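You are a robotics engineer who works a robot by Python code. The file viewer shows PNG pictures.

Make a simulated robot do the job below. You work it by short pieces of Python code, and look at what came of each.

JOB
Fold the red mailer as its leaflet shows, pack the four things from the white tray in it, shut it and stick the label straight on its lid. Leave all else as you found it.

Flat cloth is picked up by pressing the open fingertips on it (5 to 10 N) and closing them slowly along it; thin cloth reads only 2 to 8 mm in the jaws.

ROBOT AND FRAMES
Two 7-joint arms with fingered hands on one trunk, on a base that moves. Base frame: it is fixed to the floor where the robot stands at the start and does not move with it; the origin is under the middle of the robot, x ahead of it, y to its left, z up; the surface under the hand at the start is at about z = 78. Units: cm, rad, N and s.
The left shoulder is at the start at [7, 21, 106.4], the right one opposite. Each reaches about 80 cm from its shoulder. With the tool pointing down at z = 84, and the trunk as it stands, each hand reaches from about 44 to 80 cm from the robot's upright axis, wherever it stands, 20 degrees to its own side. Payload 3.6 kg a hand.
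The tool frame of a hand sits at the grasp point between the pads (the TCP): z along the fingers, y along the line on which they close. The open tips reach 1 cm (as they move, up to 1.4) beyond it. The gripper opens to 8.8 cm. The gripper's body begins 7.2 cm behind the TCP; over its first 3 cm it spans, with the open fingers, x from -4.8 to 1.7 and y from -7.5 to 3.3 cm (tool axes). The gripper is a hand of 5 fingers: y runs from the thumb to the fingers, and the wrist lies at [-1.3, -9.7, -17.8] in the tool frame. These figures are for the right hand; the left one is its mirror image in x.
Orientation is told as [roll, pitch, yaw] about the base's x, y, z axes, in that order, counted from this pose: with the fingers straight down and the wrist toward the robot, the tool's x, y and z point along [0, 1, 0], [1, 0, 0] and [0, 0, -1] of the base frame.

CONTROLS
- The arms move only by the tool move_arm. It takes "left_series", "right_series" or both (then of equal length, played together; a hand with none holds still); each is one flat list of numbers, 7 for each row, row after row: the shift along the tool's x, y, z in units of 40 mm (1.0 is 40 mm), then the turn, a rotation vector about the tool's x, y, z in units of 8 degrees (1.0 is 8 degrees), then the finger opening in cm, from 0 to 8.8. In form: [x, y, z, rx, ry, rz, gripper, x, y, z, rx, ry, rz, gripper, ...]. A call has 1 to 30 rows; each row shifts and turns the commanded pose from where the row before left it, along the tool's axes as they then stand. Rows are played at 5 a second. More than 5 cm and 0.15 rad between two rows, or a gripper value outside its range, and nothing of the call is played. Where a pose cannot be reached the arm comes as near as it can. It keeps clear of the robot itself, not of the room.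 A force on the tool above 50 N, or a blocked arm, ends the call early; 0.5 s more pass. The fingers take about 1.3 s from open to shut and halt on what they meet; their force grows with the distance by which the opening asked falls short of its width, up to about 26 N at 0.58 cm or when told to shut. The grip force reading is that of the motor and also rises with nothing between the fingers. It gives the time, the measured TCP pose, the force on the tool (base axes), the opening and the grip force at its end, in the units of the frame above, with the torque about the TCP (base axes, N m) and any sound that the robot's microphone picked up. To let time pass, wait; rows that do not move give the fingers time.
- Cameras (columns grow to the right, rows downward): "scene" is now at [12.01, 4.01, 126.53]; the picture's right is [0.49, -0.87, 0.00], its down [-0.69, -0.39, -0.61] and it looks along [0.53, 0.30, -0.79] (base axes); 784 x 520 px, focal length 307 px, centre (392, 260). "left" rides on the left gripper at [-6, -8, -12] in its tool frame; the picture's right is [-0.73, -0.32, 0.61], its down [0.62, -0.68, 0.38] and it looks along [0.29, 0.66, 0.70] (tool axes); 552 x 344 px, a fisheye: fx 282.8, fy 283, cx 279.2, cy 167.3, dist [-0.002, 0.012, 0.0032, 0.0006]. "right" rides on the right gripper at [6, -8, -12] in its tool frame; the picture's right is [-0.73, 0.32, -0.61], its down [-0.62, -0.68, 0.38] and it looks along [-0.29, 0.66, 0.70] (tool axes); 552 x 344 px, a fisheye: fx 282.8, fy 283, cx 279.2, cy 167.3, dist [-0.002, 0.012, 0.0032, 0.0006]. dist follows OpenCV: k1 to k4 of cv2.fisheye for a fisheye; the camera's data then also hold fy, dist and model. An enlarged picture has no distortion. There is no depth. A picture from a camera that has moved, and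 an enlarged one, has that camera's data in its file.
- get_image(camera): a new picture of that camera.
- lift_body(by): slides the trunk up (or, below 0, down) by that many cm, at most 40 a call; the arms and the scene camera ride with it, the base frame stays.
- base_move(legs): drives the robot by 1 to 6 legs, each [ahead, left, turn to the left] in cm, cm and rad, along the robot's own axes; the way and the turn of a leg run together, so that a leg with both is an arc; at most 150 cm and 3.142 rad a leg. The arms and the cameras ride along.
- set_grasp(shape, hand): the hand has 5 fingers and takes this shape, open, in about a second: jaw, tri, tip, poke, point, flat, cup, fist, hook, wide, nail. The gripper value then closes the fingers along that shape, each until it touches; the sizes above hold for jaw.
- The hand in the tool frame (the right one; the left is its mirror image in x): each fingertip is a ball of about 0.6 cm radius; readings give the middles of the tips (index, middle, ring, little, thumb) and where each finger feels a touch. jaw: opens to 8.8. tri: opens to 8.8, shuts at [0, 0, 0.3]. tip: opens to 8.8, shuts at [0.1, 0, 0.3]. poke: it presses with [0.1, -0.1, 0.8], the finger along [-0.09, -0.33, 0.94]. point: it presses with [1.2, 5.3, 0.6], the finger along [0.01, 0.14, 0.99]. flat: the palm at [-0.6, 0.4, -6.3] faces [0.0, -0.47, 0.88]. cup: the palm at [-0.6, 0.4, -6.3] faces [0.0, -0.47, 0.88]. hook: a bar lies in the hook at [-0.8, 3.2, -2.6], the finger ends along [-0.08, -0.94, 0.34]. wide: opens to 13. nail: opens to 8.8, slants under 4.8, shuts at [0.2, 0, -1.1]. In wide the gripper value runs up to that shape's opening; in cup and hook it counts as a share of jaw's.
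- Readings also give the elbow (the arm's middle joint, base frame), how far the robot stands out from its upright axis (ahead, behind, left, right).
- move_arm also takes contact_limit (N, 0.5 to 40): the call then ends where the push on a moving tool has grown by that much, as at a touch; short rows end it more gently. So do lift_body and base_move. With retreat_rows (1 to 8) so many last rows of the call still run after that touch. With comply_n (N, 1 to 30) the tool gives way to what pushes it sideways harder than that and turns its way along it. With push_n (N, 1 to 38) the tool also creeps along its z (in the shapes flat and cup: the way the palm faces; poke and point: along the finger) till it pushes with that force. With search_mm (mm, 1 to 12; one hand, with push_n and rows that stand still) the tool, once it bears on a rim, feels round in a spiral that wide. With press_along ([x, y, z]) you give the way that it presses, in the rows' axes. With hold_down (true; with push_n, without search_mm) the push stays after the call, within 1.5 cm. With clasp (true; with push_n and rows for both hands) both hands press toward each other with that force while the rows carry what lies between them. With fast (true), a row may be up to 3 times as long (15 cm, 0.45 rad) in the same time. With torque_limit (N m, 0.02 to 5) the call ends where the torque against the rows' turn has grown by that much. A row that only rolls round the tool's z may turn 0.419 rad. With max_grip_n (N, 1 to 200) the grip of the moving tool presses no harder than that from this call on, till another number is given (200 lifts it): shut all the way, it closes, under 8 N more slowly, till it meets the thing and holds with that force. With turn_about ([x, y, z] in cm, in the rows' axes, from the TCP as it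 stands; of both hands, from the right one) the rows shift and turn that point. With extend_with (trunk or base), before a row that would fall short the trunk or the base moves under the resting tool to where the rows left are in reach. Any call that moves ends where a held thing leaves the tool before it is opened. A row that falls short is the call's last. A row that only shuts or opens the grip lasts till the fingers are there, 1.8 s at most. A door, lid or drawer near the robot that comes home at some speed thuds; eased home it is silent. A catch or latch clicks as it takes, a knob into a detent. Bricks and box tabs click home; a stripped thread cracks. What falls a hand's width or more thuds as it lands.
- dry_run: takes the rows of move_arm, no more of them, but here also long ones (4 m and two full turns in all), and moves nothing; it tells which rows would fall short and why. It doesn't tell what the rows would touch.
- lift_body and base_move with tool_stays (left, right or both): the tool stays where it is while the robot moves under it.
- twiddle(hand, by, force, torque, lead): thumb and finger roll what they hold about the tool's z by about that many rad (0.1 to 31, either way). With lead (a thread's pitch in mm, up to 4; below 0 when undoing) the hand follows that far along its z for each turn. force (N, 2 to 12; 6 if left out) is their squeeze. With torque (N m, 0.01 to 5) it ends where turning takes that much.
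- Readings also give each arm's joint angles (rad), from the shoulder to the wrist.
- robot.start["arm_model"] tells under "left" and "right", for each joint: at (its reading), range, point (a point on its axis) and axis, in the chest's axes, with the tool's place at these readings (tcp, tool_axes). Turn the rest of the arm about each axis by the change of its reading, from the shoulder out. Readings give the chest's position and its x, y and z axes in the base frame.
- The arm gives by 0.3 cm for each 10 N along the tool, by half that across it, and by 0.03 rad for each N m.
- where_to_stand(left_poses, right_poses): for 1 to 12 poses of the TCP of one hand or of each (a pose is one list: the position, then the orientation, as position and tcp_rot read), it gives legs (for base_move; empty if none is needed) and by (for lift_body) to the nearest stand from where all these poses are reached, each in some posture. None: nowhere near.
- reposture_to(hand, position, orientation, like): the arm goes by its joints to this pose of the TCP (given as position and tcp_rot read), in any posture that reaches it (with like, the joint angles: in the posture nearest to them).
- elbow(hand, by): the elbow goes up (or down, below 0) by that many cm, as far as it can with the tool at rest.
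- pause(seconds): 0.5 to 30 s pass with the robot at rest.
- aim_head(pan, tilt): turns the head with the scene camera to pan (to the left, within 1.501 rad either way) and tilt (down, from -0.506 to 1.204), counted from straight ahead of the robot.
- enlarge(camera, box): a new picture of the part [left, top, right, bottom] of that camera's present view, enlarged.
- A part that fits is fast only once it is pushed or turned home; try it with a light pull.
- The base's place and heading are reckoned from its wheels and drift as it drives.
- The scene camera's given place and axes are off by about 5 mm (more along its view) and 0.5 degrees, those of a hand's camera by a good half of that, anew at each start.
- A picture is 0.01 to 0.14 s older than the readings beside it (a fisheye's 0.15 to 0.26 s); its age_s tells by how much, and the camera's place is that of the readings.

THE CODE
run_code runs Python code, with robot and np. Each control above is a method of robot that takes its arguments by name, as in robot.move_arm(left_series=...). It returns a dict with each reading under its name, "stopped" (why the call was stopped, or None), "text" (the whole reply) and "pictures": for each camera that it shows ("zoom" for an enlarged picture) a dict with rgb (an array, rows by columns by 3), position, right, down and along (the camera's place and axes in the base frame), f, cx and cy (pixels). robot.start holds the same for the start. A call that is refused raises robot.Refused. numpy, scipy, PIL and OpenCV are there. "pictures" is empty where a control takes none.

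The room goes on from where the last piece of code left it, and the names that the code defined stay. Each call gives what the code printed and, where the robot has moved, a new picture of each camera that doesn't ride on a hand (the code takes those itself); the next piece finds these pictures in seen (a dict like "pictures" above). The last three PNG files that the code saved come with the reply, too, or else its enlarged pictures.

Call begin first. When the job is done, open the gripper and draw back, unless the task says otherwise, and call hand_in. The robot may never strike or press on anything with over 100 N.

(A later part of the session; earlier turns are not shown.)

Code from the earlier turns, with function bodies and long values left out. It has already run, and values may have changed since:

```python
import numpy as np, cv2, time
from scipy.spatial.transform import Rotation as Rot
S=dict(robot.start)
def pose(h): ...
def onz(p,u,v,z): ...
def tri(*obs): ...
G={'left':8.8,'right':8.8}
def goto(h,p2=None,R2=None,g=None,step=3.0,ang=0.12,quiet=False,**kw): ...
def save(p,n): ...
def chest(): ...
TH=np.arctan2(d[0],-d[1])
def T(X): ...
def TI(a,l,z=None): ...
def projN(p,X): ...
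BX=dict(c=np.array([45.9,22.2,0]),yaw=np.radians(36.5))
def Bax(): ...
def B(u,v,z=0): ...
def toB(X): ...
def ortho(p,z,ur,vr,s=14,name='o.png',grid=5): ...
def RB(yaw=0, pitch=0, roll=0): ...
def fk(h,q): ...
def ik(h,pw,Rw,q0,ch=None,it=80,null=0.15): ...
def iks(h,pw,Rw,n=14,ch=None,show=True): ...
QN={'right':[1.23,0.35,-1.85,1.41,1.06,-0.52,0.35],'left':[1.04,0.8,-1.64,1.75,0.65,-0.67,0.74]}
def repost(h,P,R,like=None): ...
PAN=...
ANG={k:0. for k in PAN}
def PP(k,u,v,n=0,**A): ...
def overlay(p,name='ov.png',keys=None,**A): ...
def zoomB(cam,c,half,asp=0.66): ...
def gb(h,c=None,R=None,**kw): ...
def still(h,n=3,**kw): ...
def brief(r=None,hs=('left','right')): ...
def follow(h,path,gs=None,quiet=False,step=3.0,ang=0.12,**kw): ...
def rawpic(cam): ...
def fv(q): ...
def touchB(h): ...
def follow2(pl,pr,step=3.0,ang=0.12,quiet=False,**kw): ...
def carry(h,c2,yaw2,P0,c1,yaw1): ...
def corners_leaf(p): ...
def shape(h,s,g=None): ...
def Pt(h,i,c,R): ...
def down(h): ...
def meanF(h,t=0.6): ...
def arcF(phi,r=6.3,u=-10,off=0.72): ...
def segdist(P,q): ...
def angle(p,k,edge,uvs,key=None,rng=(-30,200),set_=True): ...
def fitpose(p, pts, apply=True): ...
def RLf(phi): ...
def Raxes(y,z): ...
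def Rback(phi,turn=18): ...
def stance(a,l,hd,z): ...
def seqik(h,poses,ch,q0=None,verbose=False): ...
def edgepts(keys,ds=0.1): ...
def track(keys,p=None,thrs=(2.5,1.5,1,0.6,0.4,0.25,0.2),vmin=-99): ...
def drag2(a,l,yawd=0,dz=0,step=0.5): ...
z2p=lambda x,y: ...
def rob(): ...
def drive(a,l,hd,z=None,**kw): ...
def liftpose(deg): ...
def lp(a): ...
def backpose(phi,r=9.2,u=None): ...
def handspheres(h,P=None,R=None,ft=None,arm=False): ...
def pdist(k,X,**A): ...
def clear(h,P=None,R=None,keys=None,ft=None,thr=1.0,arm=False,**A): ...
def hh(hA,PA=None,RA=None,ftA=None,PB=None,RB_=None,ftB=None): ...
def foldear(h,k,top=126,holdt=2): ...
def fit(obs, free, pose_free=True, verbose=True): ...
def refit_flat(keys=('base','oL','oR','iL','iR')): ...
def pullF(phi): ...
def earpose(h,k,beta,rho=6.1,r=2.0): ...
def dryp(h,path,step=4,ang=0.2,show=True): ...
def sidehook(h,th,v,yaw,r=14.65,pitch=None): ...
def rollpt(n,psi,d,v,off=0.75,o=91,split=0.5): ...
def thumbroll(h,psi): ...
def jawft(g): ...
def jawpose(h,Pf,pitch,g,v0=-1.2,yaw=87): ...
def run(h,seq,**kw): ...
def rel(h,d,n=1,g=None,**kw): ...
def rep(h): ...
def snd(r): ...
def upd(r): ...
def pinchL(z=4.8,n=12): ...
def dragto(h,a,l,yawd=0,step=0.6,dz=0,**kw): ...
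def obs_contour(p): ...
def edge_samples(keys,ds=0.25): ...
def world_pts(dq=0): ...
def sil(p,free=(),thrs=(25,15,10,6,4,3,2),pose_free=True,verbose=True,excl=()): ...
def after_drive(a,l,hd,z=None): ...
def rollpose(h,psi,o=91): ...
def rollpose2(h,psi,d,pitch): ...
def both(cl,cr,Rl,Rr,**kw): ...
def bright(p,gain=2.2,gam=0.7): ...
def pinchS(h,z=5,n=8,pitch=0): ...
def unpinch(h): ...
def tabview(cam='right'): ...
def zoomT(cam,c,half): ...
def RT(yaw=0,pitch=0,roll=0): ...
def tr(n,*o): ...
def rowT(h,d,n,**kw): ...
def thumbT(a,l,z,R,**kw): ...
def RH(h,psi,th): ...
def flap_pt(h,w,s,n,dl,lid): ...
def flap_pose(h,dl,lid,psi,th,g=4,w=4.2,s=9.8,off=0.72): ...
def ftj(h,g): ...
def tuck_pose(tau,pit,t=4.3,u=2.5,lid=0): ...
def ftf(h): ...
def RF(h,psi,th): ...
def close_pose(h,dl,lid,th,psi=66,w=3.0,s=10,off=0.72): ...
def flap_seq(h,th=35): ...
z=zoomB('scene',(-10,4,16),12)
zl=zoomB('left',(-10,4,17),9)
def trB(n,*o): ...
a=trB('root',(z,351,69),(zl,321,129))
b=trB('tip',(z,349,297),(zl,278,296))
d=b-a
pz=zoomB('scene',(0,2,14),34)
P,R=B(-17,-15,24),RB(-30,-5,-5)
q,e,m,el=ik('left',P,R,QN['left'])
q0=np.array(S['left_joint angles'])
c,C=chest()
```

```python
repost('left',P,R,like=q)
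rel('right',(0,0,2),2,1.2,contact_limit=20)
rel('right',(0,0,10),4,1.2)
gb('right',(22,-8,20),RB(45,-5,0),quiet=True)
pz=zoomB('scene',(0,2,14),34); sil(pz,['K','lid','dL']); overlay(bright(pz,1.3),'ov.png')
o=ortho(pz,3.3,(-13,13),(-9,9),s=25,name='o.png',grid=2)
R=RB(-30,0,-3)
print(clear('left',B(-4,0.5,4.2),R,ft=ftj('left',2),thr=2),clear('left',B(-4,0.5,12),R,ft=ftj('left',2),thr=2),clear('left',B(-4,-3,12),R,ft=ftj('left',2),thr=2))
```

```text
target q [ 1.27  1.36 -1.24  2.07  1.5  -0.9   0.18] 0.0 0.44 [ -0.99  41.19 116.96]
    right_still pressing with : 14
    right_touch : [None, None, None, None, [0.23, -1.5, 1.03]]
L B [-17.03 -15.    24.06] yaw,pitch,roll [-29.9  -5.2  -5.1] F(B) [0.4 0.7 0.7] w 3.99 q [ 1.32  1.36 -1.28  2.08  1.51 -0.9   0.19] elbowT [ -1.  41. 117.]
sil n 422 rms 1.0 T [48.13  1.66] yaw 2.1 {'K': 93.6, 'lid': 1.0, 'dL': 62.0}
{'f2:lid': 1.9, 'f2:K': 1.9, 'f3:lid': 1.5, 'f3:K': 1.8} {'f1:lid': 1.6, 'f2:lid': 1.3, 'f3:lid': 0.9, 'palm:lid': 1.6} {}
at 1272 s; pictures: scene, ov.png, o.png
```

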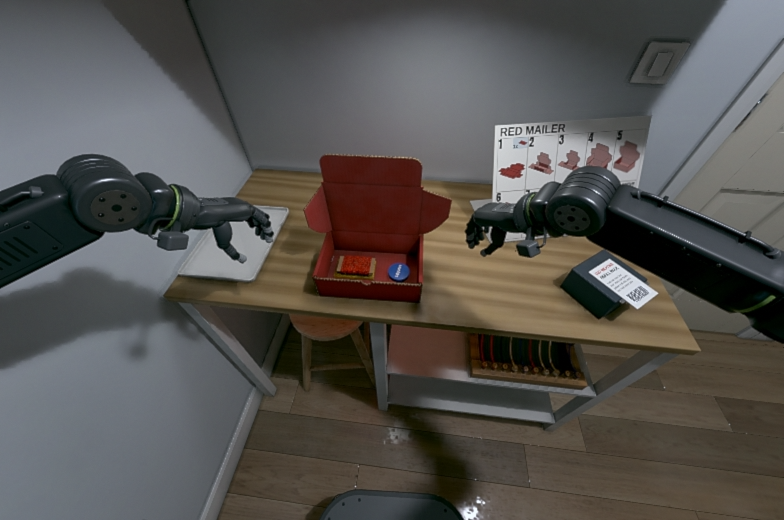

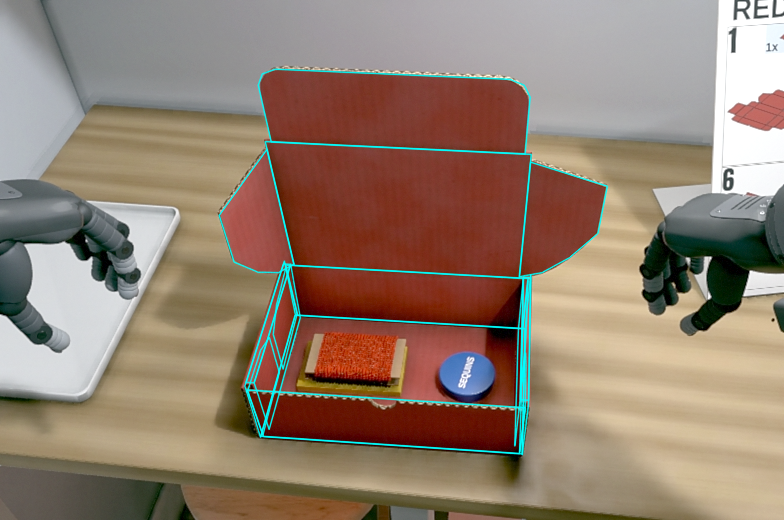

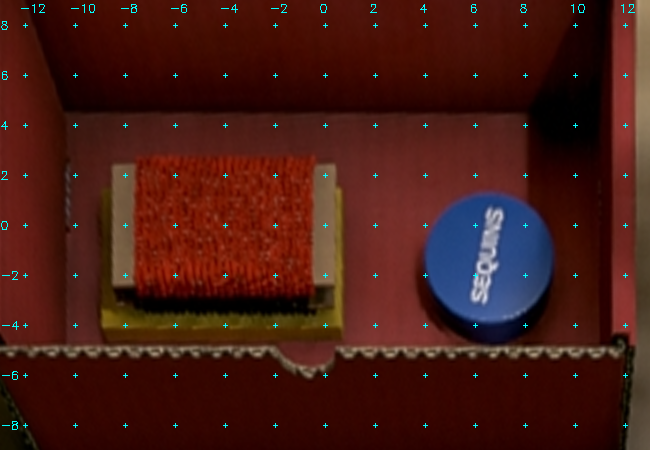

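```python
ANG['F']=90
R=RB(-45,-3,-3)
for P in (B(-4,-3,14),B(-3.6,0.1,9),B(-3.6,0.1,4.2)): print(clear('left',P,R,ft=ftj('left',1.5),thr=2,lid=9))
path=[(B(-5,-5,17),R),(B(-3.6,-1.5,12),R),(B(-3.6,0.1,8),R)]
if dryp('left',path+[(B(-3.6,0.1,3.5),R)]):
    follow('left',path,gs=[1.5]*3,quiet=True,contact_limit=4)
    gb('left',(-3.6,0.1,5.4),R,contact_limit=3,step=1.0,quiet=True)
    gb('left',(-3.6,0.1,3.2),step=0.2,contact_limit=3,quiet=True)
    r=still('left',6,push_n=14,hold_down=True); brief(r,('left',))
FSR=[(0,0,70,42),(10,3,67,42),(25,5,63,42),(40,6,58,42),(60,6,54,38),(80,5,52,33),(95,4,52,28)]
P0,R0_=flap_pose('right',0,1,70,42,off=2.2)
pathR=[(P0+Bax()@[7,-1,2.0],R0_),(P0,R0_)]+[flap_pose('right',dl,lid,psi,th,w=3.8) for dl,lid,psi,th in FSR]
print(dryp('right',pathR)); seqik('right',pathR,chest(),q0=S['right_joint angles'],verbose=True)
for (P,R_),(dl,lid,psi,th) in zip(pathR[1:],[FSR[0]]+FSR): print(dl,clear('right',P,R_,ft=ftj('right',4),thr=0.4,dR=dl,lid=lid),hh('right',P,R_,ftj('right',4)))
z=zoomB('scene',(0,3,12),26); save(bright(z,1.3),'z.png')
```

```text
{'f3:lid': 1.9, 'f3:tuck': 2.0}
{'f1:lid': 1.9, 'f2:lid': 0.9, 'f3:lid': -0.0, 'palm:lid': 0.7, 'flange:dL': 2.0}
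{'f2:lid': 1.9, 'f3:lid': 1.0, 'palm:lid': 1.7, 'wrist:dL': 0.8}
11 every row is in reach
    left_touch : [None, None, None, None, [-0.24, -1.72, 0.96]]
   STOP: stopped in row 9 (left hand): the force on the tool changed by as much as was asked; the commanded pose now lies on the row's line, as far along as th
L B [-3.58  0.13  4.68] yaw,pitch,roll [-45.   -2.8  -2.8] F(B) [0.  0.2 1.2] w 1.4 q [ 1.11  0.54 -1.39  1.16  1.5  -0.69 -0.33] elbowT [ 16.  26. 107.]
    left_mean force : [-1.7, 1.11, 12.01]
    left_still pressing with : 14
    left_touch : [None, None, None, None, [-0.28, -1.54, 0.93]]
    right_mean force : [0.0, -0.12, -0.08]
L B [-3.49  0.04  4.46] yaw,pitch,roll [-45.   -2.8  -2.8] F(B) [-1.7 -0.6 13.5] w 1.69 q [ 1.1   0.53 -1.38  1.14  1.5  -0.69 -0.35] elbowT [ 16.  26. 107.]
16 every row is in reach
True
   [ 1.    0.7  -1.01  1.54  0.79 -0.75  1.49] 0.0 0.66 [ 18. -47. 107.]
   [ 0.99  0.51 -1.02  1.43  0.61 -0.78  1.57] 0.0 0.63 [ 20. -42. 105.]
   [ 0.95  0.51 -0.99  1.5   0.57 -0.82  1.6 ] 0.0 0.59 [ 19. -42. 104.]
   [ 0.9   0.51 -0.96  1.57  0.47 -0.89  1.68] 0.0 0.52 [ 18. -42. 103.]
   [ 0.84  0.49 -0.92  1.65  0.35 -0.99  1.77] 0.0 0.42 [ 17. -42. 102.]
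   [ 0.79  0.44 -0.89  1.7   0.22 -1.1   1.85] 0.0 0.31 [ 17. -40. 100.]
   [ 0.68  0.37 -0.81  1.74  0.06 -1.13  1.9 ] 0.0 0.28 [ 15. -38.  97.]
   [ 0.56  0.27 -0.7   1.76 -0.08 -1.08  1.89] 0.0 0.33 [ 13. -36.  95.]
   [ 0.47  0.19 -0.62  1.75 -0.15 -0.98  1.86] 0.0 0.43 [ 11. -34.  93.]
0 {} (14.8, 'tip4', 'f0')
0 {'tip0:dR': 0.3, 'f1:dR': 0.3, 'tip1:dR': 0.0, 'f2:dR': -0.4, 'tip2:dR': -0.5, 'f3:dR': 0.0, 'tip3:dR': -0.5} (14.2, 'tip4', 'f0')
10 {'tip0:dR': 0.3, 'tip1:dR': 0.0, 'f2:dR': -0.1, 'tip2:dR': -0.4, 'f3:dR': 0.1, 'tip3:dR': -0.5} (14.0, 'tip4', 'f0')
25 {'tip0:dR': 0.1, 'tip1:dR': 0.0, 'f2:dR': 0.2, 'tip2:dR': -0.2, 'tip3:dR': 0.0} (13.5, 'tip4', 'f0')
40 {'tip0:dR': -0.0, 'tip1:dR': 0.0, 'tip2:dR': 0.1} (12.8, 'tip4', 'f0')
60 {'f0:dR': 0.4, 'tip0:dR': -0.3, 'tip1:dR': 0.0, 'tip2:dR': 0.4} (11.9, 'tip4', 'f0')
80 {'f0:dR': 0.3, 'tip0:dR': -0.5, 'tip1:dR': 0.0} (11.0, 'tip4', 'f0')
95 {'f0:dR': 0.3, 'tip0:dR': -0.5, 'tip1:dR': 0.0} (10.3, 'tip4', 'f0')
at 1289 s; pictures: scene, z.png
```

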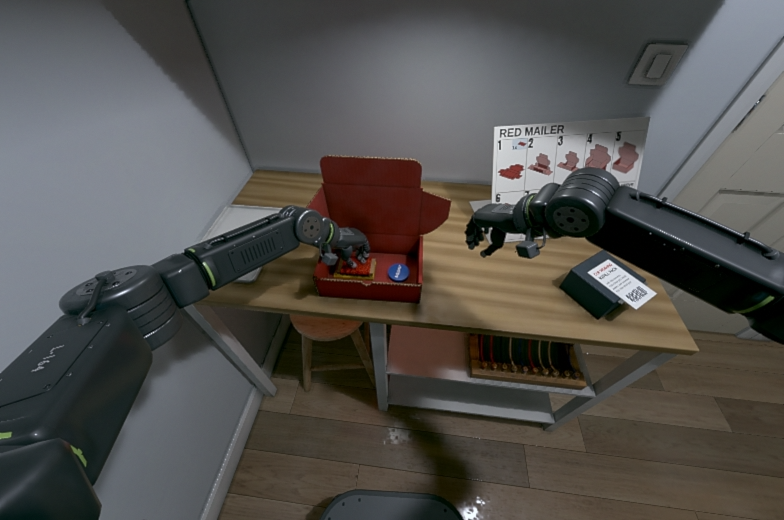

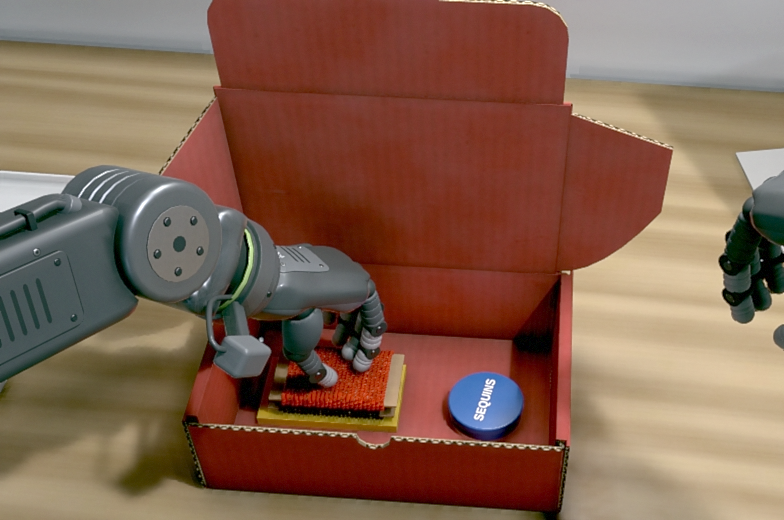

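```python
follow('right',pathR[:1],gs=[4],quiet=True,contact_limit=4)
zr=zoomB('right',(14,7,17),12); overlay(bright(zr,1.3),'zr0.png',keys=['dR','lid','tuck'])
r=goto('right',*pathR[1],step=1.0,contact_limit=2.5)
if not r['stopped']:
    follow('right',pathR[2:7],step=0.5,ang=0.06,contact_limit=9); print(touchB('right'))
z=zoomB('scene',(4,3,14),26); overlay(bright(z,1.3),'z.png',keys=['dR','lid','tuck'],dR=60,lid=6)
zr=zoomB('right',(12,5,17),12); overlay(bright(zr,1.3),'zr.png',keys=['dR','lid','tuck'],dR=60,lid=6)
```

```text
left_still pressing with : 14
    left_touch : [None, None, None, None, [-0.28, -1.65, 0.94]]
R B [13.79  6.22 18.34] yaw,pitch,roll [-19.8  -0.1  48.1] F(B) [ 0.4 -1.   0.4] w 3.93 q [ 0.98  0.51 -1.03  1.44  0.61 -0.77  1.58] elbowT [ 20. -42. 105.]
    left_still pressing with : 14
    left_touch : [None, None, None, None, [-0.34, -1.64, 0.93]]
    right_touch : [[0.47, 2.29, 0.46], [-0.88, 2.23, 0.41], [-2.33, 2.05, 0.21], None, None]
R B [11.88  0.8  17.85] yaw,pitch,roll [-36.5   0.1  51.6] F(B) [ 3.3  2.1 -0.4] w 4.15 q [ 0.8   0.46 -0.98  1.75  0.11 -1.13  2.06] elbowT [ 17. -40. 100.]
[array([12.71,  3.03, 17.93]), array([13.38,  2.46, 16.9 ]), array([14.13,  1.69, 15.89]), None, None]
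at 1303 s; pictures: scene, zr0.png, z.png, zr.png
```

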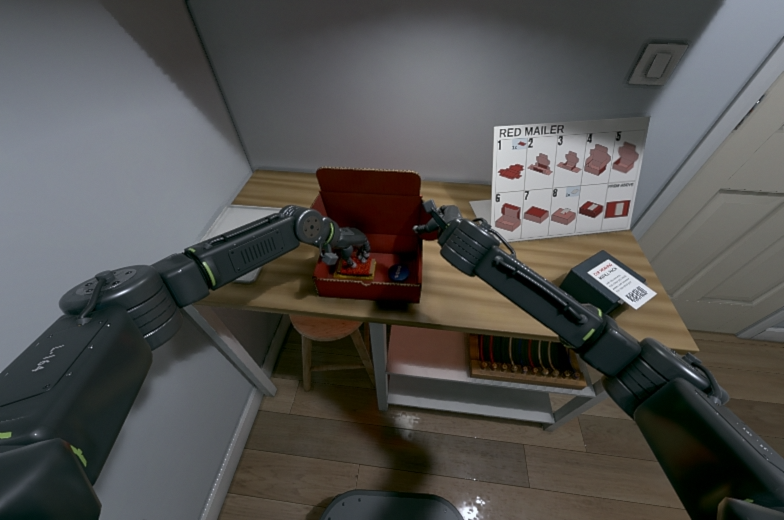

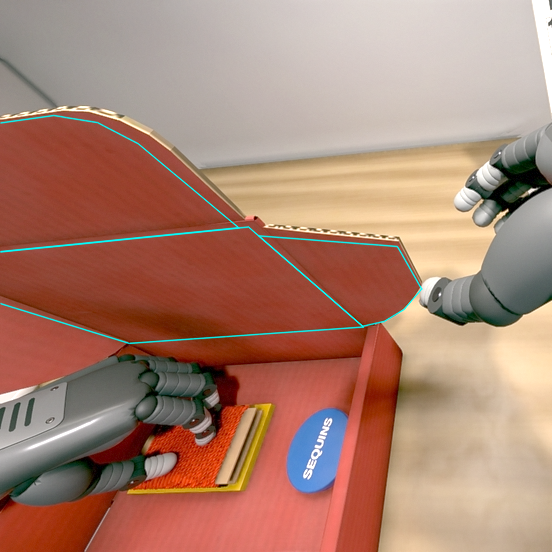

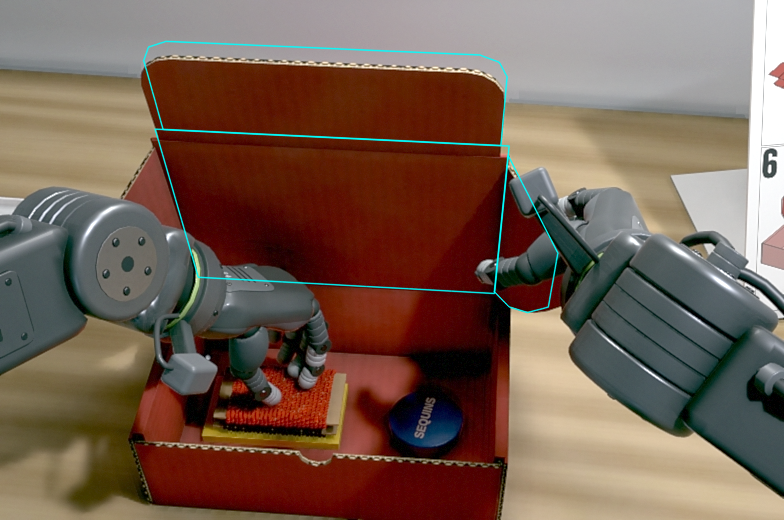

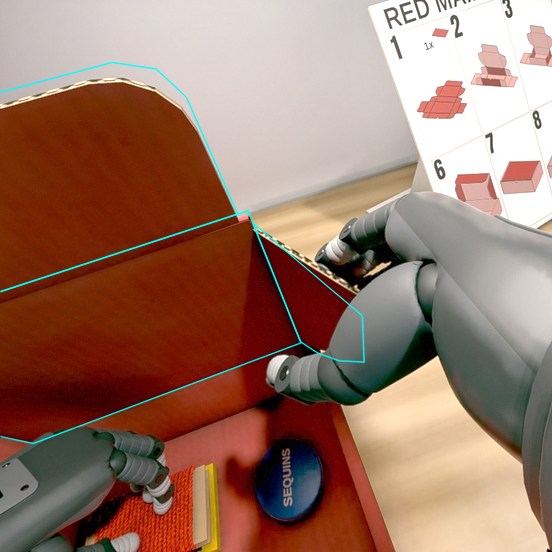

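```python
follow('right',[flap_pose('right',78,6,53,33,w=3.9)],step=0.4,ang=0.06,contact_limit=9); print(touchB('right'))
z=zoomB('scene',(10,3,16),12); save(bright(z,1.3),'z.png')
zr=zoomB('right',(10,3,17),9); save(bright(zr,1.3),'zr.png')
zl=zoomB('left',(10,3,16),12); save(bright(zl,1.3),'zl.png')
```

```text
left_still pressing with : 14
    left_touch : [None, None, None, None, [-0.23, -1.7, 0.96]]
    right_touch : [[0.63, 2.39, 0.56], None, None, None, None]
R B [10.76  0.   17.59] yaw,pitch,roll [-37.1  -0.2  57.2] F(B) [ 3.3  2.4 -0.7] w 4.04 q [ 0.73  0.44 -0.96  1.78 -0.01 -1.08  2.15] elbowT [ 16. -40.  99.]
[array([11.55,  2.4 , 17.83]), None, None, None, None]
at 1305 s; pictures: scene, z.png, zr.png, zl.png
```

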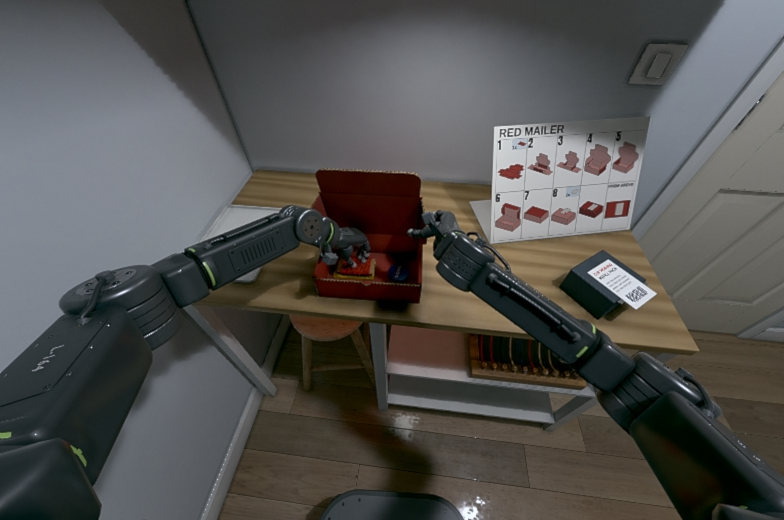

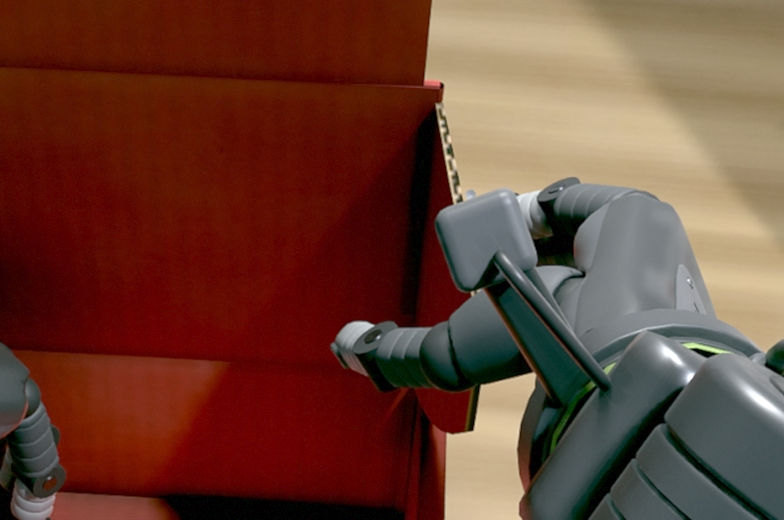

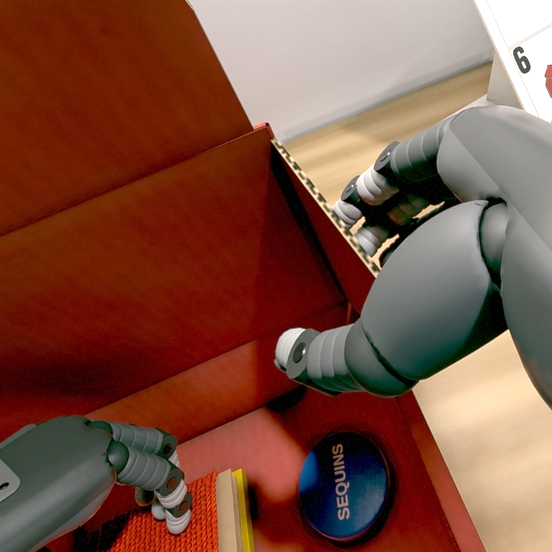

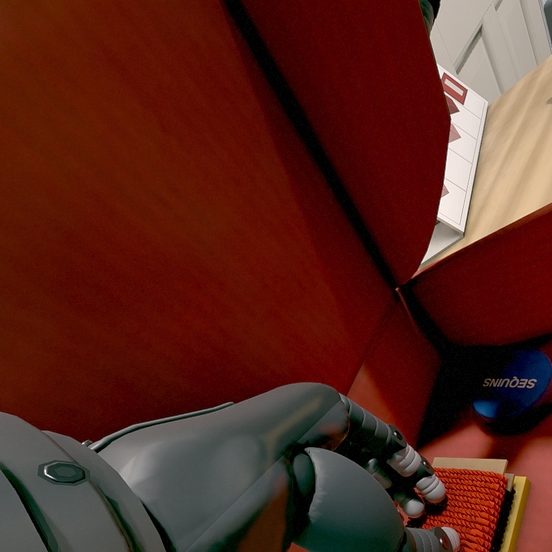

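```python
a=trB('root',(z,440,103),(zr,274,139)); b=trB('low tip',(z,471,431),(zl,450,120))
d=b-a; print('delta',90-np.degrees(np.arcsin(d[0]/6.55)))
r=rel('right',(-0.9,0.5,0.15),4,contact_limit=9); brief(r,('right',)); print(touchB('right'))
z=zoomB('scene',(10,3,16),12); save(bright(z,1.3),'z.png')
zr=zoomB('right',(10,3,17),9); save(bright(zr,1.3),'zr.png')
zl=zoomB('left',(10,3,16),12); save(bright(zl,1.3),'zl.png')
```

```text
root [10.91  2.74 22.28] [0.05, 0.05]
low tip [12.57 -0.53 12.49] [0.07, 0.07]
delta 75.27748690756752
    left_still pressing with : 14
    left_touch : [None, None, None, None, [-0.29, -1.73, 0.99]]
    right_touch : [[0.74, 2.82, 0.95], None, None, None, None]
R B [10.03  0.33 17.75] yaw,pitch,roll [-37.2  -0.2  57.4] F(B) [5.4 1.6 0.1] w 4.1 q [ 0.74  0.41 -0.96  1.75 -0.02 -1.08  2.15] elbowT [ 16. -39.  99.]
[array([10.78,  3.3 , 17.87]), None, None, None, None]
at 1306 s; pictures: scene, z.png, zr.png, zl.png
```

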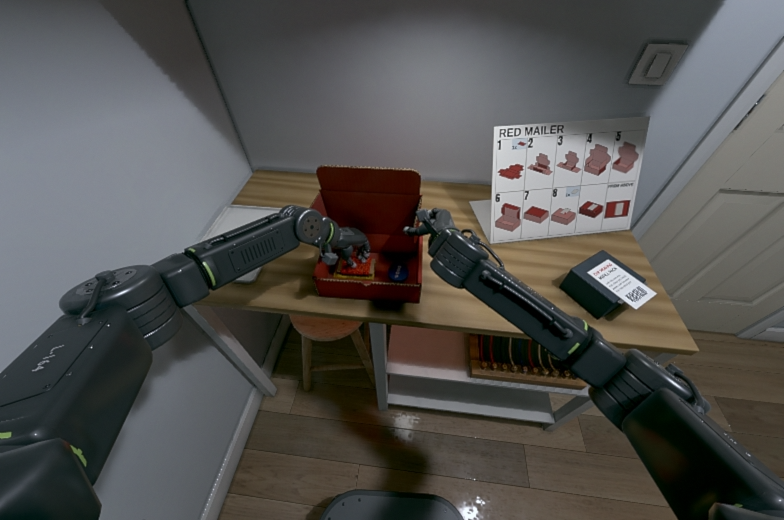

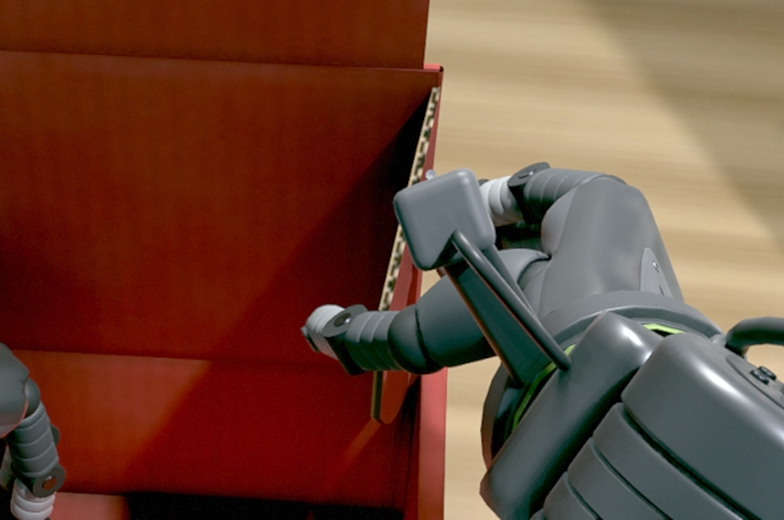

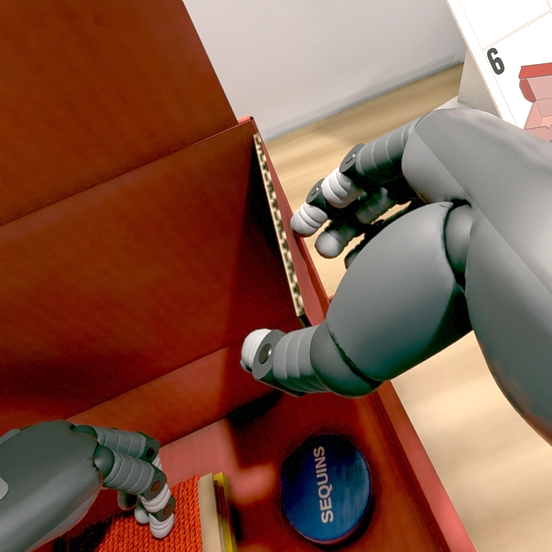

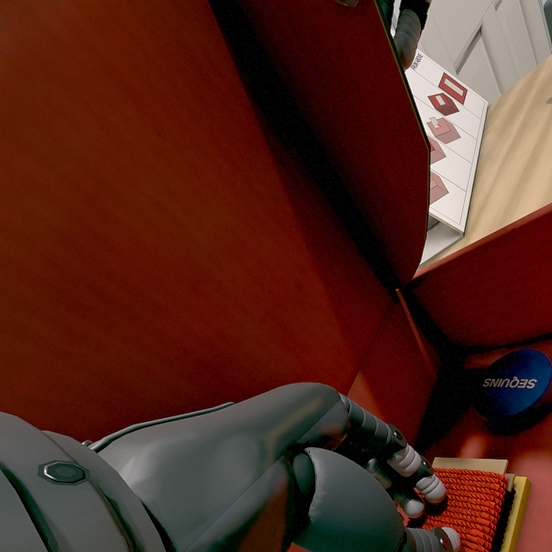

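```python
r=rel('right',(2.5,-0.2,0.3),5,contact_limit=9)
r=rel('right',(6,-5,3),4)
gb('right',(22,-12,26),RB(0,-10,15))
ANG.update(K=93.6,lid=4,dL=63,dR=68,tuck=0)
pz=zoomB('scene',(0,2,14),34); sil(pz,['lid','dR','tuck']); overlay(bright(pz,1.3),'ov.png')
zr=zoomB('right',(5,3,17),22); overlay(bright(zr,1.3),'zr.png',keys=['dR','lid','tuck','K','dL'])
```

```text
left_still pressing with : 14
    left_touch : [None, None, None, None, [-0.23, -1.58, 0.94]]
R B [ 21.93 -11.86  25.87] yaw,pitch,roll [ 0.2 -9.9 15. ] F(B) [-0.6 -0.4  0.5] w 4.05 q [ 1.14  0.98 -1.08  2.27  0.76 -1.31  1.32] elbowT [ 14. -53. 113.]
sil n 279 rms 0.7 T [48.6   1.62] yaw 2.5 {'lid': 1.5, 'dR': 75.7, 'tuck': 2.1}
at 1311 s; pictures: scene, ov.png, zr.png
```

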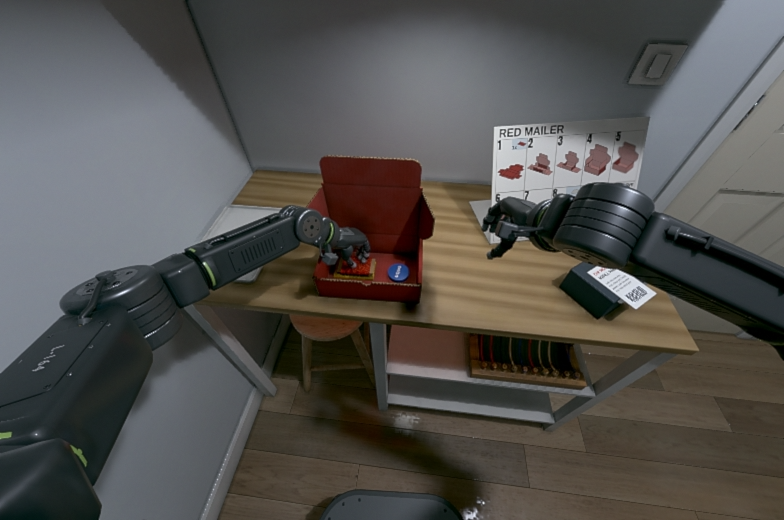

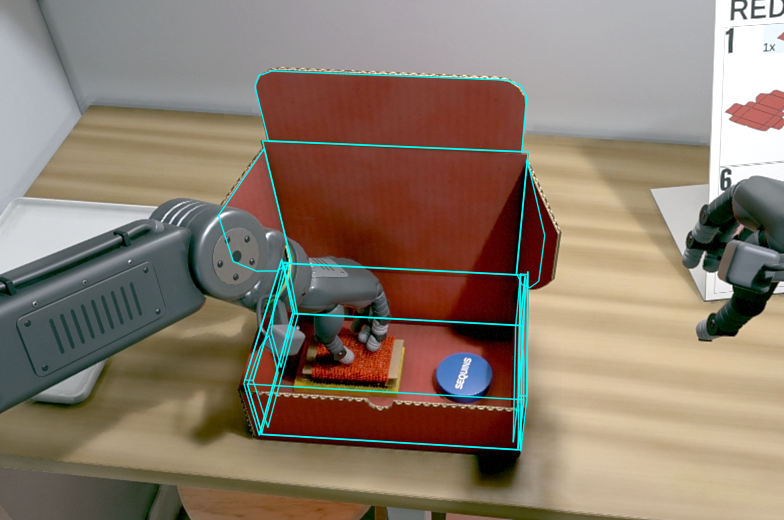

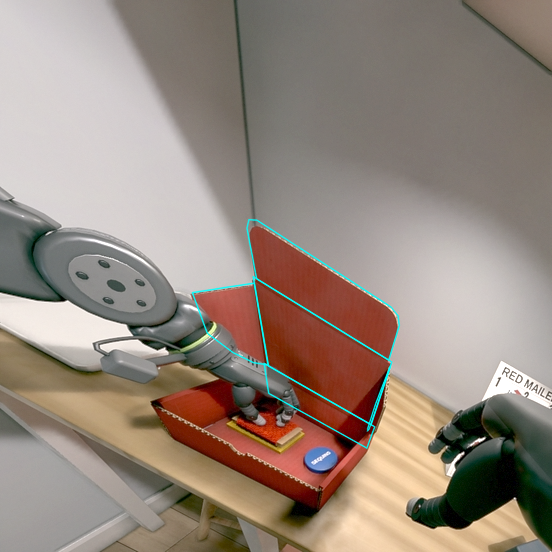

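```python
BX['c']=TI(47.7,1.7); BX['yaw']=TH+np.radians(2.4); ANG.update(K=91,F=88,lid=2,dR=66,dL=63,tuck=0)
zs=zoomB('scene',(0,2,13),29); save(bright(zs,1.7),'zs.png')
zr=zoomB('right',(2,2,14),17); save(bright(zr,1.5),'zr.png')
```

```text
at 1311 s; pictures: zs.png, zr.png
```

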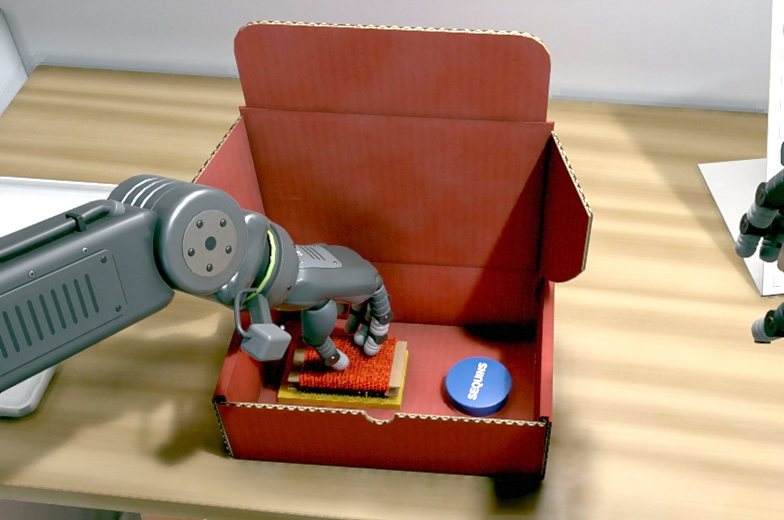

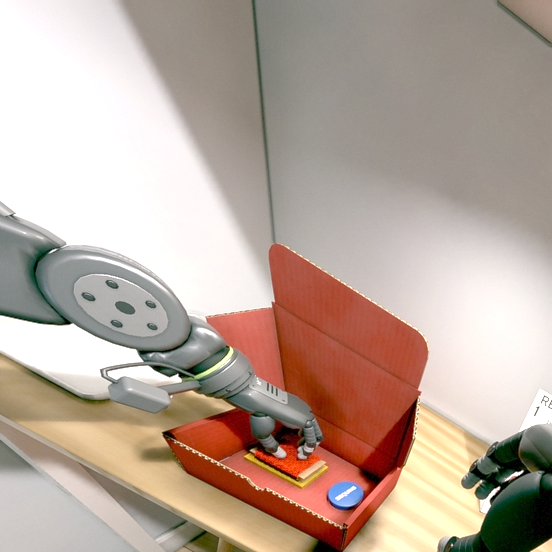

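```python
trB('lid TL',(zs,240,107),(zr,272,302)); trB('lid TR',(zs,554,122),(zr,421,391))
trB('F TL',(zs,217,403),(zr,166,435)); trB('F TR',(zs,546,423),(zr,345,527)); trB('base FL',(zs,233,458),(zr,188,474))
print(toB(onz(zs,233,458,78.1)),toB(onz(zs,542,478,78.1)))
print(PP('lid',-10.9,30.3),PP('lid',10.9,30.3),PAN['F'][3],PP('F',*PAN['F'][3][1]))
```

```text
lid TL [-11.05   7.01  22.18] [0.22, 0.22]
lid TR [11.    6.67 22.53] [0.05, 0.05]
F TL [-11.96  -7.53   6.98] [0.16, 0.16]
F TR [11.76 -7.48  7.04] [0.06, 0.06]
base FL [-12.07  -7.36  -0.49] [0.37, 0.37]
[-12.1   -7.36   0.1 ] [11.9  -7.44  0.1 ]
[-10.9    6.78  22.68] [10.9   6.78 22.68] [(-11.75, -7.7), (-11.75, -15.1), (11.75, -15.1), (11.75, -7.7)] [-11.75  -7.96   7.5 ]
at 1311 s; pictures: none, as the robot has not moved
```

```python
BX['c']=TI(48.05,1.75); ANG.update(K=92,F=89,lid=1.5,tuck=0)
def RU(pit,rho):
    r=np.radians(rho); R=Raxes((0,1,0),(-np.sin(r),0,-np.cos(r)))
    return Rot.from_rotvec(np.radians(pit)*Bax()[:,0]).as_matrix()@R
def tuck_pose(tau,pit,rho,t=4.0,u=3.0,lid=1.5): return B(*PP('tuck',u,30.3+t,0,tuck=tau,lid=lid)),RU(pit,rho)
for rho in (25,40):
    TS=[(0,4),(15,22),(35,42),(55,58),(75,66),(92,68)]
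    seq=[tuck_pose(t,p,rho) for t,p in TS]
    pre=(seq[0][0]-seq[0][1][:,2]*7,seq[0][1])
    print(rho,dryp('right',[(B(16,-6,34),RU(10,rho)),pre]+seq)); seqik('right',[pre]+seq,chest(),q0=S['right_joint angles'],verbose=True)
    for (P,R),(t,p) in zip(seq,TS): print(t,toB(P).round(1),{k:v for k,v in clear('right',P,R,ft=ftj('right',0.1),thr=0.6,tuck=t).items() if not k.startswith('tip')},hh('right',P,R,ftj('right',0.1)))
```

```text
17 every row is in reach
25 True
   [ 1.62  0.29 -1.42  1.19  1.17 -1.01  1.14] 0.0 0.41 [ 25. -35. 121.]
   [ 1.52  0.21 -1.46  1.12  1.07 -0.91  1.19] 0.0 0.5 [ 25. -32. 118.]
   [ 1.42  0.32 -1.47  1.42  0.52 -0.86  1.53] 0.0 0.56 [ 25. -36. 115.]
   [ 1.17  0.35 -1.35  1.57 -0.14 -0.86  1.68] 0.0 0.55 [ 23. -37. 108.]
   [ 0.92  0.32 -1.2   1.55 -0.7  -0.76  1.79] 0.0 0.65 [ 19. -36. 102.]
   [ 0.77  0.26 -1.09  1.49 -1.08 -0.66  1.92] 0.0 0.67 [ 17. -35.  98.]
   [ 0.7   0.23 -1.03  1.44 -1.25 -0.62  2.  ] 0.0 0.63 [ 16. -34.  97.]
0 [ 3.   6.3 26.7] {'f0:tuck': 0.4, 'f2:tuck': 0.4, 'f3:tuck': 0.3} (13.7, 'tip4', 'flange')
15 [ 3.   5.2 26.5] {'f0:tuck': 0.3, 'f2:tuck': 0.5, 'f3:tuck': 0.3} (13.1, 'tip4', 'flange')
35 [ 3.   4.  25.8] {'f0:tuck': 0.3, 'f2:tuck': 0.5, 'f3:tuck': 0.3} (11.7, 'cam', 'wrist')
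55 [ 3.   3.1 24.8] {'f0:tuck': 0.4, 'f2:tuck': 0.4, 'f3:tuck': 0.3} (8.6, 'cam', 'cam')
75 [ 3.   2.6 23.5] {'f0:tuck': 0.5, 'f1:tuck': 0.6, 'f2:tuck': 0.4, 'f3:tuck': 0.3, 'th:tuck': 0.5} (6.7, 'cam', 'cam')
92 [ 3.   2.5 22.3] {'f0:tuck': 0.6, 'f1:tuck': 0.5, 'f2:tuck': 0.2, 'f3:tuck': 0.3, 'th:tuck': 0.2} (6.1, 'cam', 'cam')
17 every row is in reach
40 True
   [ 1.39  0.4  -1.16  1.28  1.13 -0.9   1.1 ] 0.0 0.52 [ 24. -38. 115.]
   [ 1.33  0.28 -1.22  1.19  1.03 -0.79  1.16] 0.0 0.62 [ 24. -35. 113.]
   [ 1.2   0.37 -1.21  1.42  0.52 -0.65  1.4 ] 0.0 0.77 [ 23. -37. 109.]
   [ 0.93  0.35 -1.04  1.53 -0.1  -0.5   1.51] 0.0 0.75 [ 20. -37. 102.]
   [ 0.65  0.21 -0.76  1.49 -0.65 -0.22  1.54] 0.0 0.61 [ 15. -34.  96.]
   [ 0.47 -0.01 -0.45  1.42 -0.92  0.08  1.42] 0.0 0.39 [ 11. -28.  93.]
   [ 0.43 -0.07 -0.37  1.37 -0.84  0.19  1.24] 0.0 0.33 [ 10. -27.  92.]
0 [ 3.   6.3 26.7] {'f0:tuck': 0.4, 'f2:tuck': 0.5, 'f3:tuck': 0.3, 'palm:tuck': 0.3} (13.7, 'tip4', 'flange')
15 [ 3.   5.2 26.5] {'f0:tuck': 0.3, 'f2:tuck': 0.5, 'f3:tuck': 0.4, 'palm:tuck': 0.2} (13.1, 'tip4', 'flange')
35 [ 3.   4.  25.8] {'f0:tuck': 0.3, 'f2:tuck': 0.5, 'f3:tuck': 0.4, 'palm:tuck': 0.2} (12.2, 'tip4', 'flange')
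55 [ 3.   3.1 24.8] {'f0:tuck': 0.4, 'f2:tuck': 0.4, 'f3:tuck': 0.3, 'palm:tuck': 0.3} (11.2, 'cam', 'cam')
75 [ 3.   2.6 23.5] {'f0:tuck': 0.5, 'f1:tuck': 0.5, 'f2:tuck': 0.2, 'f3:tuck': 0.1, 'th:tuck': 0.5} (9.8, 'cam', 'cam')
92 [ 3.   2.5 22.3] {'f1:tuck': 0.4, 'f2:tuck': -0.1, 'f3:tuck': -0.2, 'th:tuck': 0.2} (9.2, 'th', 'palm')
at 1311 s; pictures: scene
```

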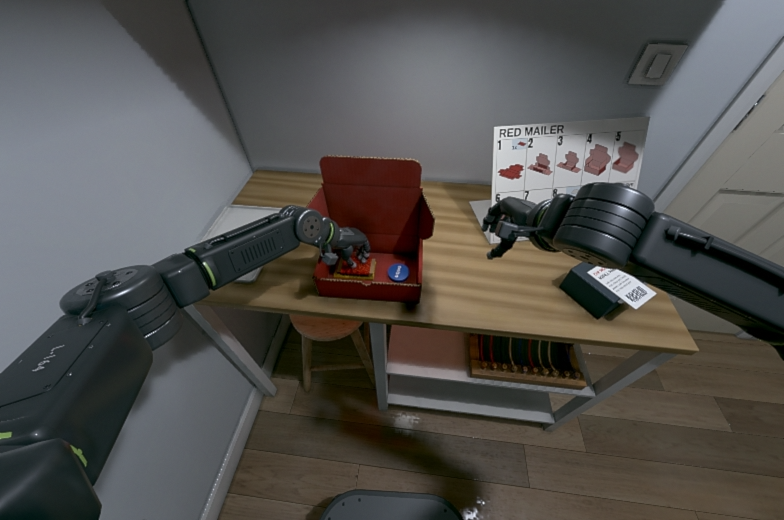

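```python
TS=[(0,4),(15,21),(35,41),(55,59),(75,72),(92,80)]
seq=[tuck_pose(t,p,25) for t,p in TS]
pre=(seq[0][0]-seq[0][1][:,2]*7,seq[0][1])
print(dryp('right',[(B(16,-6,34),RU(10,25)),pre]+seq)); print([hh('right',P,R,ftj('right',0.1)) for P,R in seq[-2:]])
follow('right',[(B(16,-6,34),RU(10,25)),pre],gs=[3.5,3.5],quiet=True,contact_limit=4)
goto('right',*seq[0],step=1.0,contact_limit=2.5)
zr=zoomB('right',(3,6.3,26),9); overlay(bright(zr,1.3),'zr.png',keys=['lid','tuck'])
z=zoomB('scene',(2,4,22),18); save(bright(z,1.4),'z.png')
```

```text
18 every row is in reach
True
[(6.0, 'cam', 'cam'), (5.5, 'cam', 'cam')]
    left_still pressing with : 14
    left_touch : [None, None, None, None, [-0.28, -1.69, 0.98]]
R B [ 2.89  6.46 26.54] yaw,pitch,roll [ 0.  -4.2 25.2] F(B) [0.3 0.1 0.3] w 3.57 q [ 1.38  0.2  -1.23  1.14  0.9  -1.01  1.12] elbowT [ 25. -32. 115.]
at 1326 s; pictures: scene, zr.png, z.png
```

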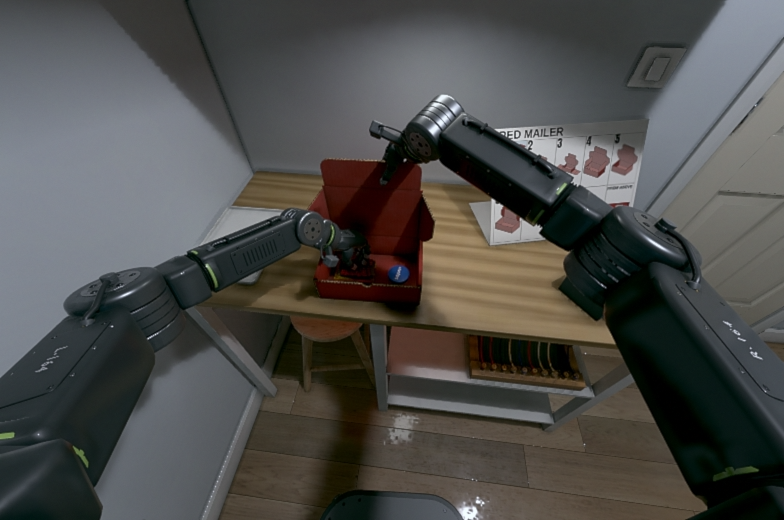

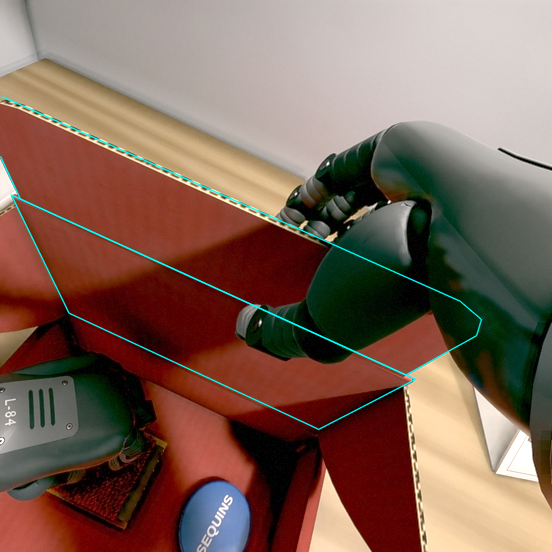

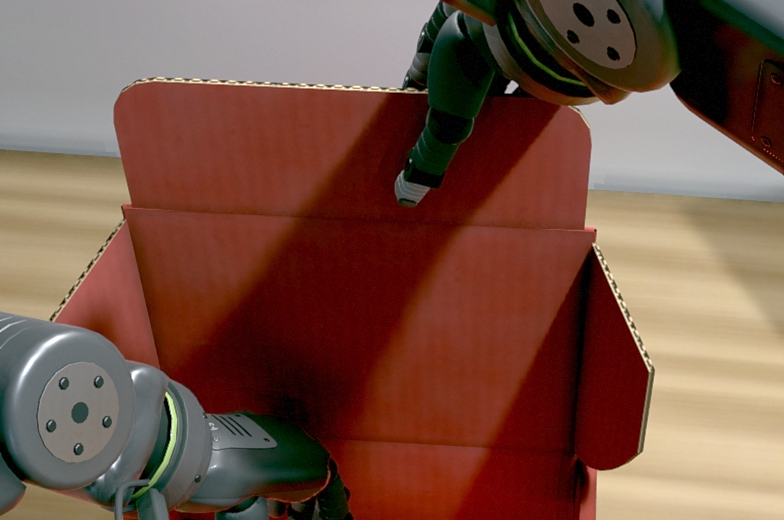

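```python
G['right']=0
r=still('right',5,max_grip_n=20); brief(r,('right',))
fine=[tuck_pose(t,np.interp(t,[x[0] for x in TS],[x[1] for x in TS]),25) for t in range(5,56,5)]
follow('right',fine,step=0.6,ang=0.1,contact_limit=10)
print(S['right_ft_torque'],S['right_finger_force'])
zr=zoomB('right',(3,4,24),9); overlay(bright(zr,1.3),'zr.png',keys=['lid','tuck'],tuck=55)
z=zoomB('scene',(2,4,20),20); overlay(bright(z,1.4),'z.png',keys=['lid','tuck'],tuck=55)
```

```text
left_mean force : [0.39, 0.39, 14.48]
    left_still pressing with : 14
    left_touch : [None, None, None, None, [-0.38, -1.73, 0.94]]
    right_mean force : [0.23, -0.05, 0.0]
    right_touch : [[0.81, 0.1, 0.26], [-0.81, 0.02, 0.23], [-2.31, 0.03, -0.04], [-3.54, 0.01, -1.02], [0.1, -0.12, 0.21]]
R B [ 2.94  6.49 26.49] yaw,pitch,roll [ 0.3 -4.2 25.1] F(B) [0.4 0.  0.3] w 0.0 q [ 1.38  0.2  -1.23  1.14  0.9  -1.01  1.11] elbowT [ 25. -32. 115.]
    left_still pressing with : 14
    left_touch : [None, None, None, None, [-0.28, -1.72, 1.0]]
    right_touch : [[0.47, 0.32, 0.24], [-0.82, 0.09, 0.15], [-2.19, 0.03, -0.19], [-4.09, 1.08, -4.92], [0.08, -0.05, 0.19]]
   STOP: stopped in row 11 (right hand): the force on the tool changed by as much as was asked; the commanded pose now lies on the row's line, as far along as 
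R B [ 2.85  2.93 25.58] yaw,pitch,roll [  1.5 -53.7  23.9] F(B) [ 1.4 -1.3  2.9] w 0.0 q [ 1.    0.35 -1.27  1.6  -0.52 -0.81  1.74] elbowT [ 20. -37. 104.]
[-0.23, 0.03, 0.18] 19.8
at 1332 s; pictures: scene, zr.png, z.png
```

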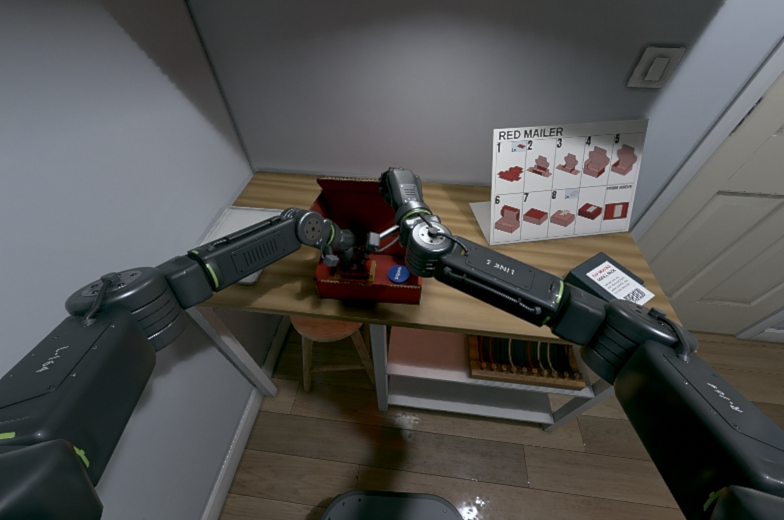

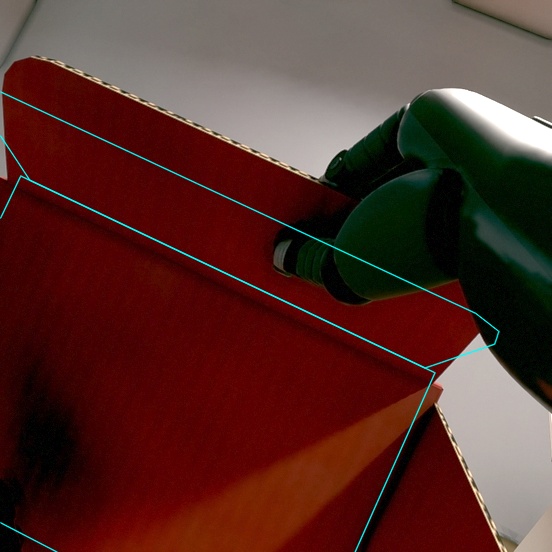

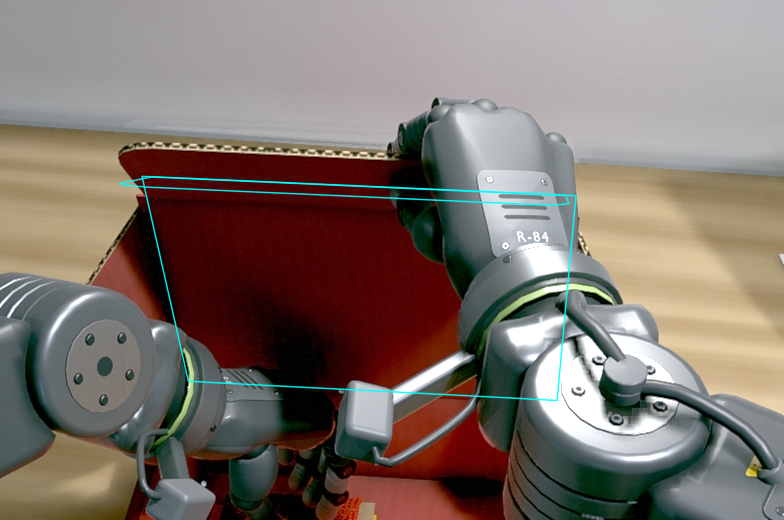

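```python
a=trB('crease L',(z,137,197),(zr,0,180)) 
print([ (t,l,np.round(projN(z,np.array([B(*PP('tuck',-8.8,37.2,tuck=t,lid=l)),B(*PP('lid',-10.9,30.3,tuck=t,lid=l))]))).tolist()) for t,l in [(25,6),(30,6),(35,6),(30,8)]])
def tp(t,lid=1.5): return tuck_pose(t,np.interp(t,[x[0] for x in TS],[x[1] for x in TS]),25,lid=lid)
for t in (52,58,64):
    follow('right',[tp(t,3)],step=0.3,ang=0.05,contact_limit=18,quiet=True); print(t,toB(pose('right')[0]).round(1),(Bax().T@S['right_ft_force']).round(1),S['right_ft_torque'])
zr=zoomB('right',(3,4,24),9); overlay(bright(zr,1.3),'zr.png',keys=['lid','tuck'],tuck=64,lid=3)
z=zoomB('scene',(2,4,20),20); overlay(bright(z,1.4),'z.png',keys=['lid','tuck'],tuck=64,lid=3)
```

```text
crease L [-10.89   5.31  22.34] [0.08, 0.08]
[(25, 6, [[142.0, 136.0], [137.0, 192.0]]), (30, 6, [[141.0, 149.0], [137.0, 192.0]]), (35, 6, [[140.0, 162.0], [137.0, 192.0]]), (30, 8, [[138.0, 162.0], [135.0, 200.0]])]
52 [ 2.9  2.4 25.4] [-0.3 -2.1 11.7] [-0.33, -0.09, 0.14]
58 [ 2.9  2.5 24.5] [-2.7 -2.5 14.2] [-0.22, -0.29, 0.02]
64 [ 3.   2.6 24. ] [-3.1 -2.7 12.4] [-0.23, -0.31, 0.04]
at 1336 s; pictures: scene, zr.png, z.png
```

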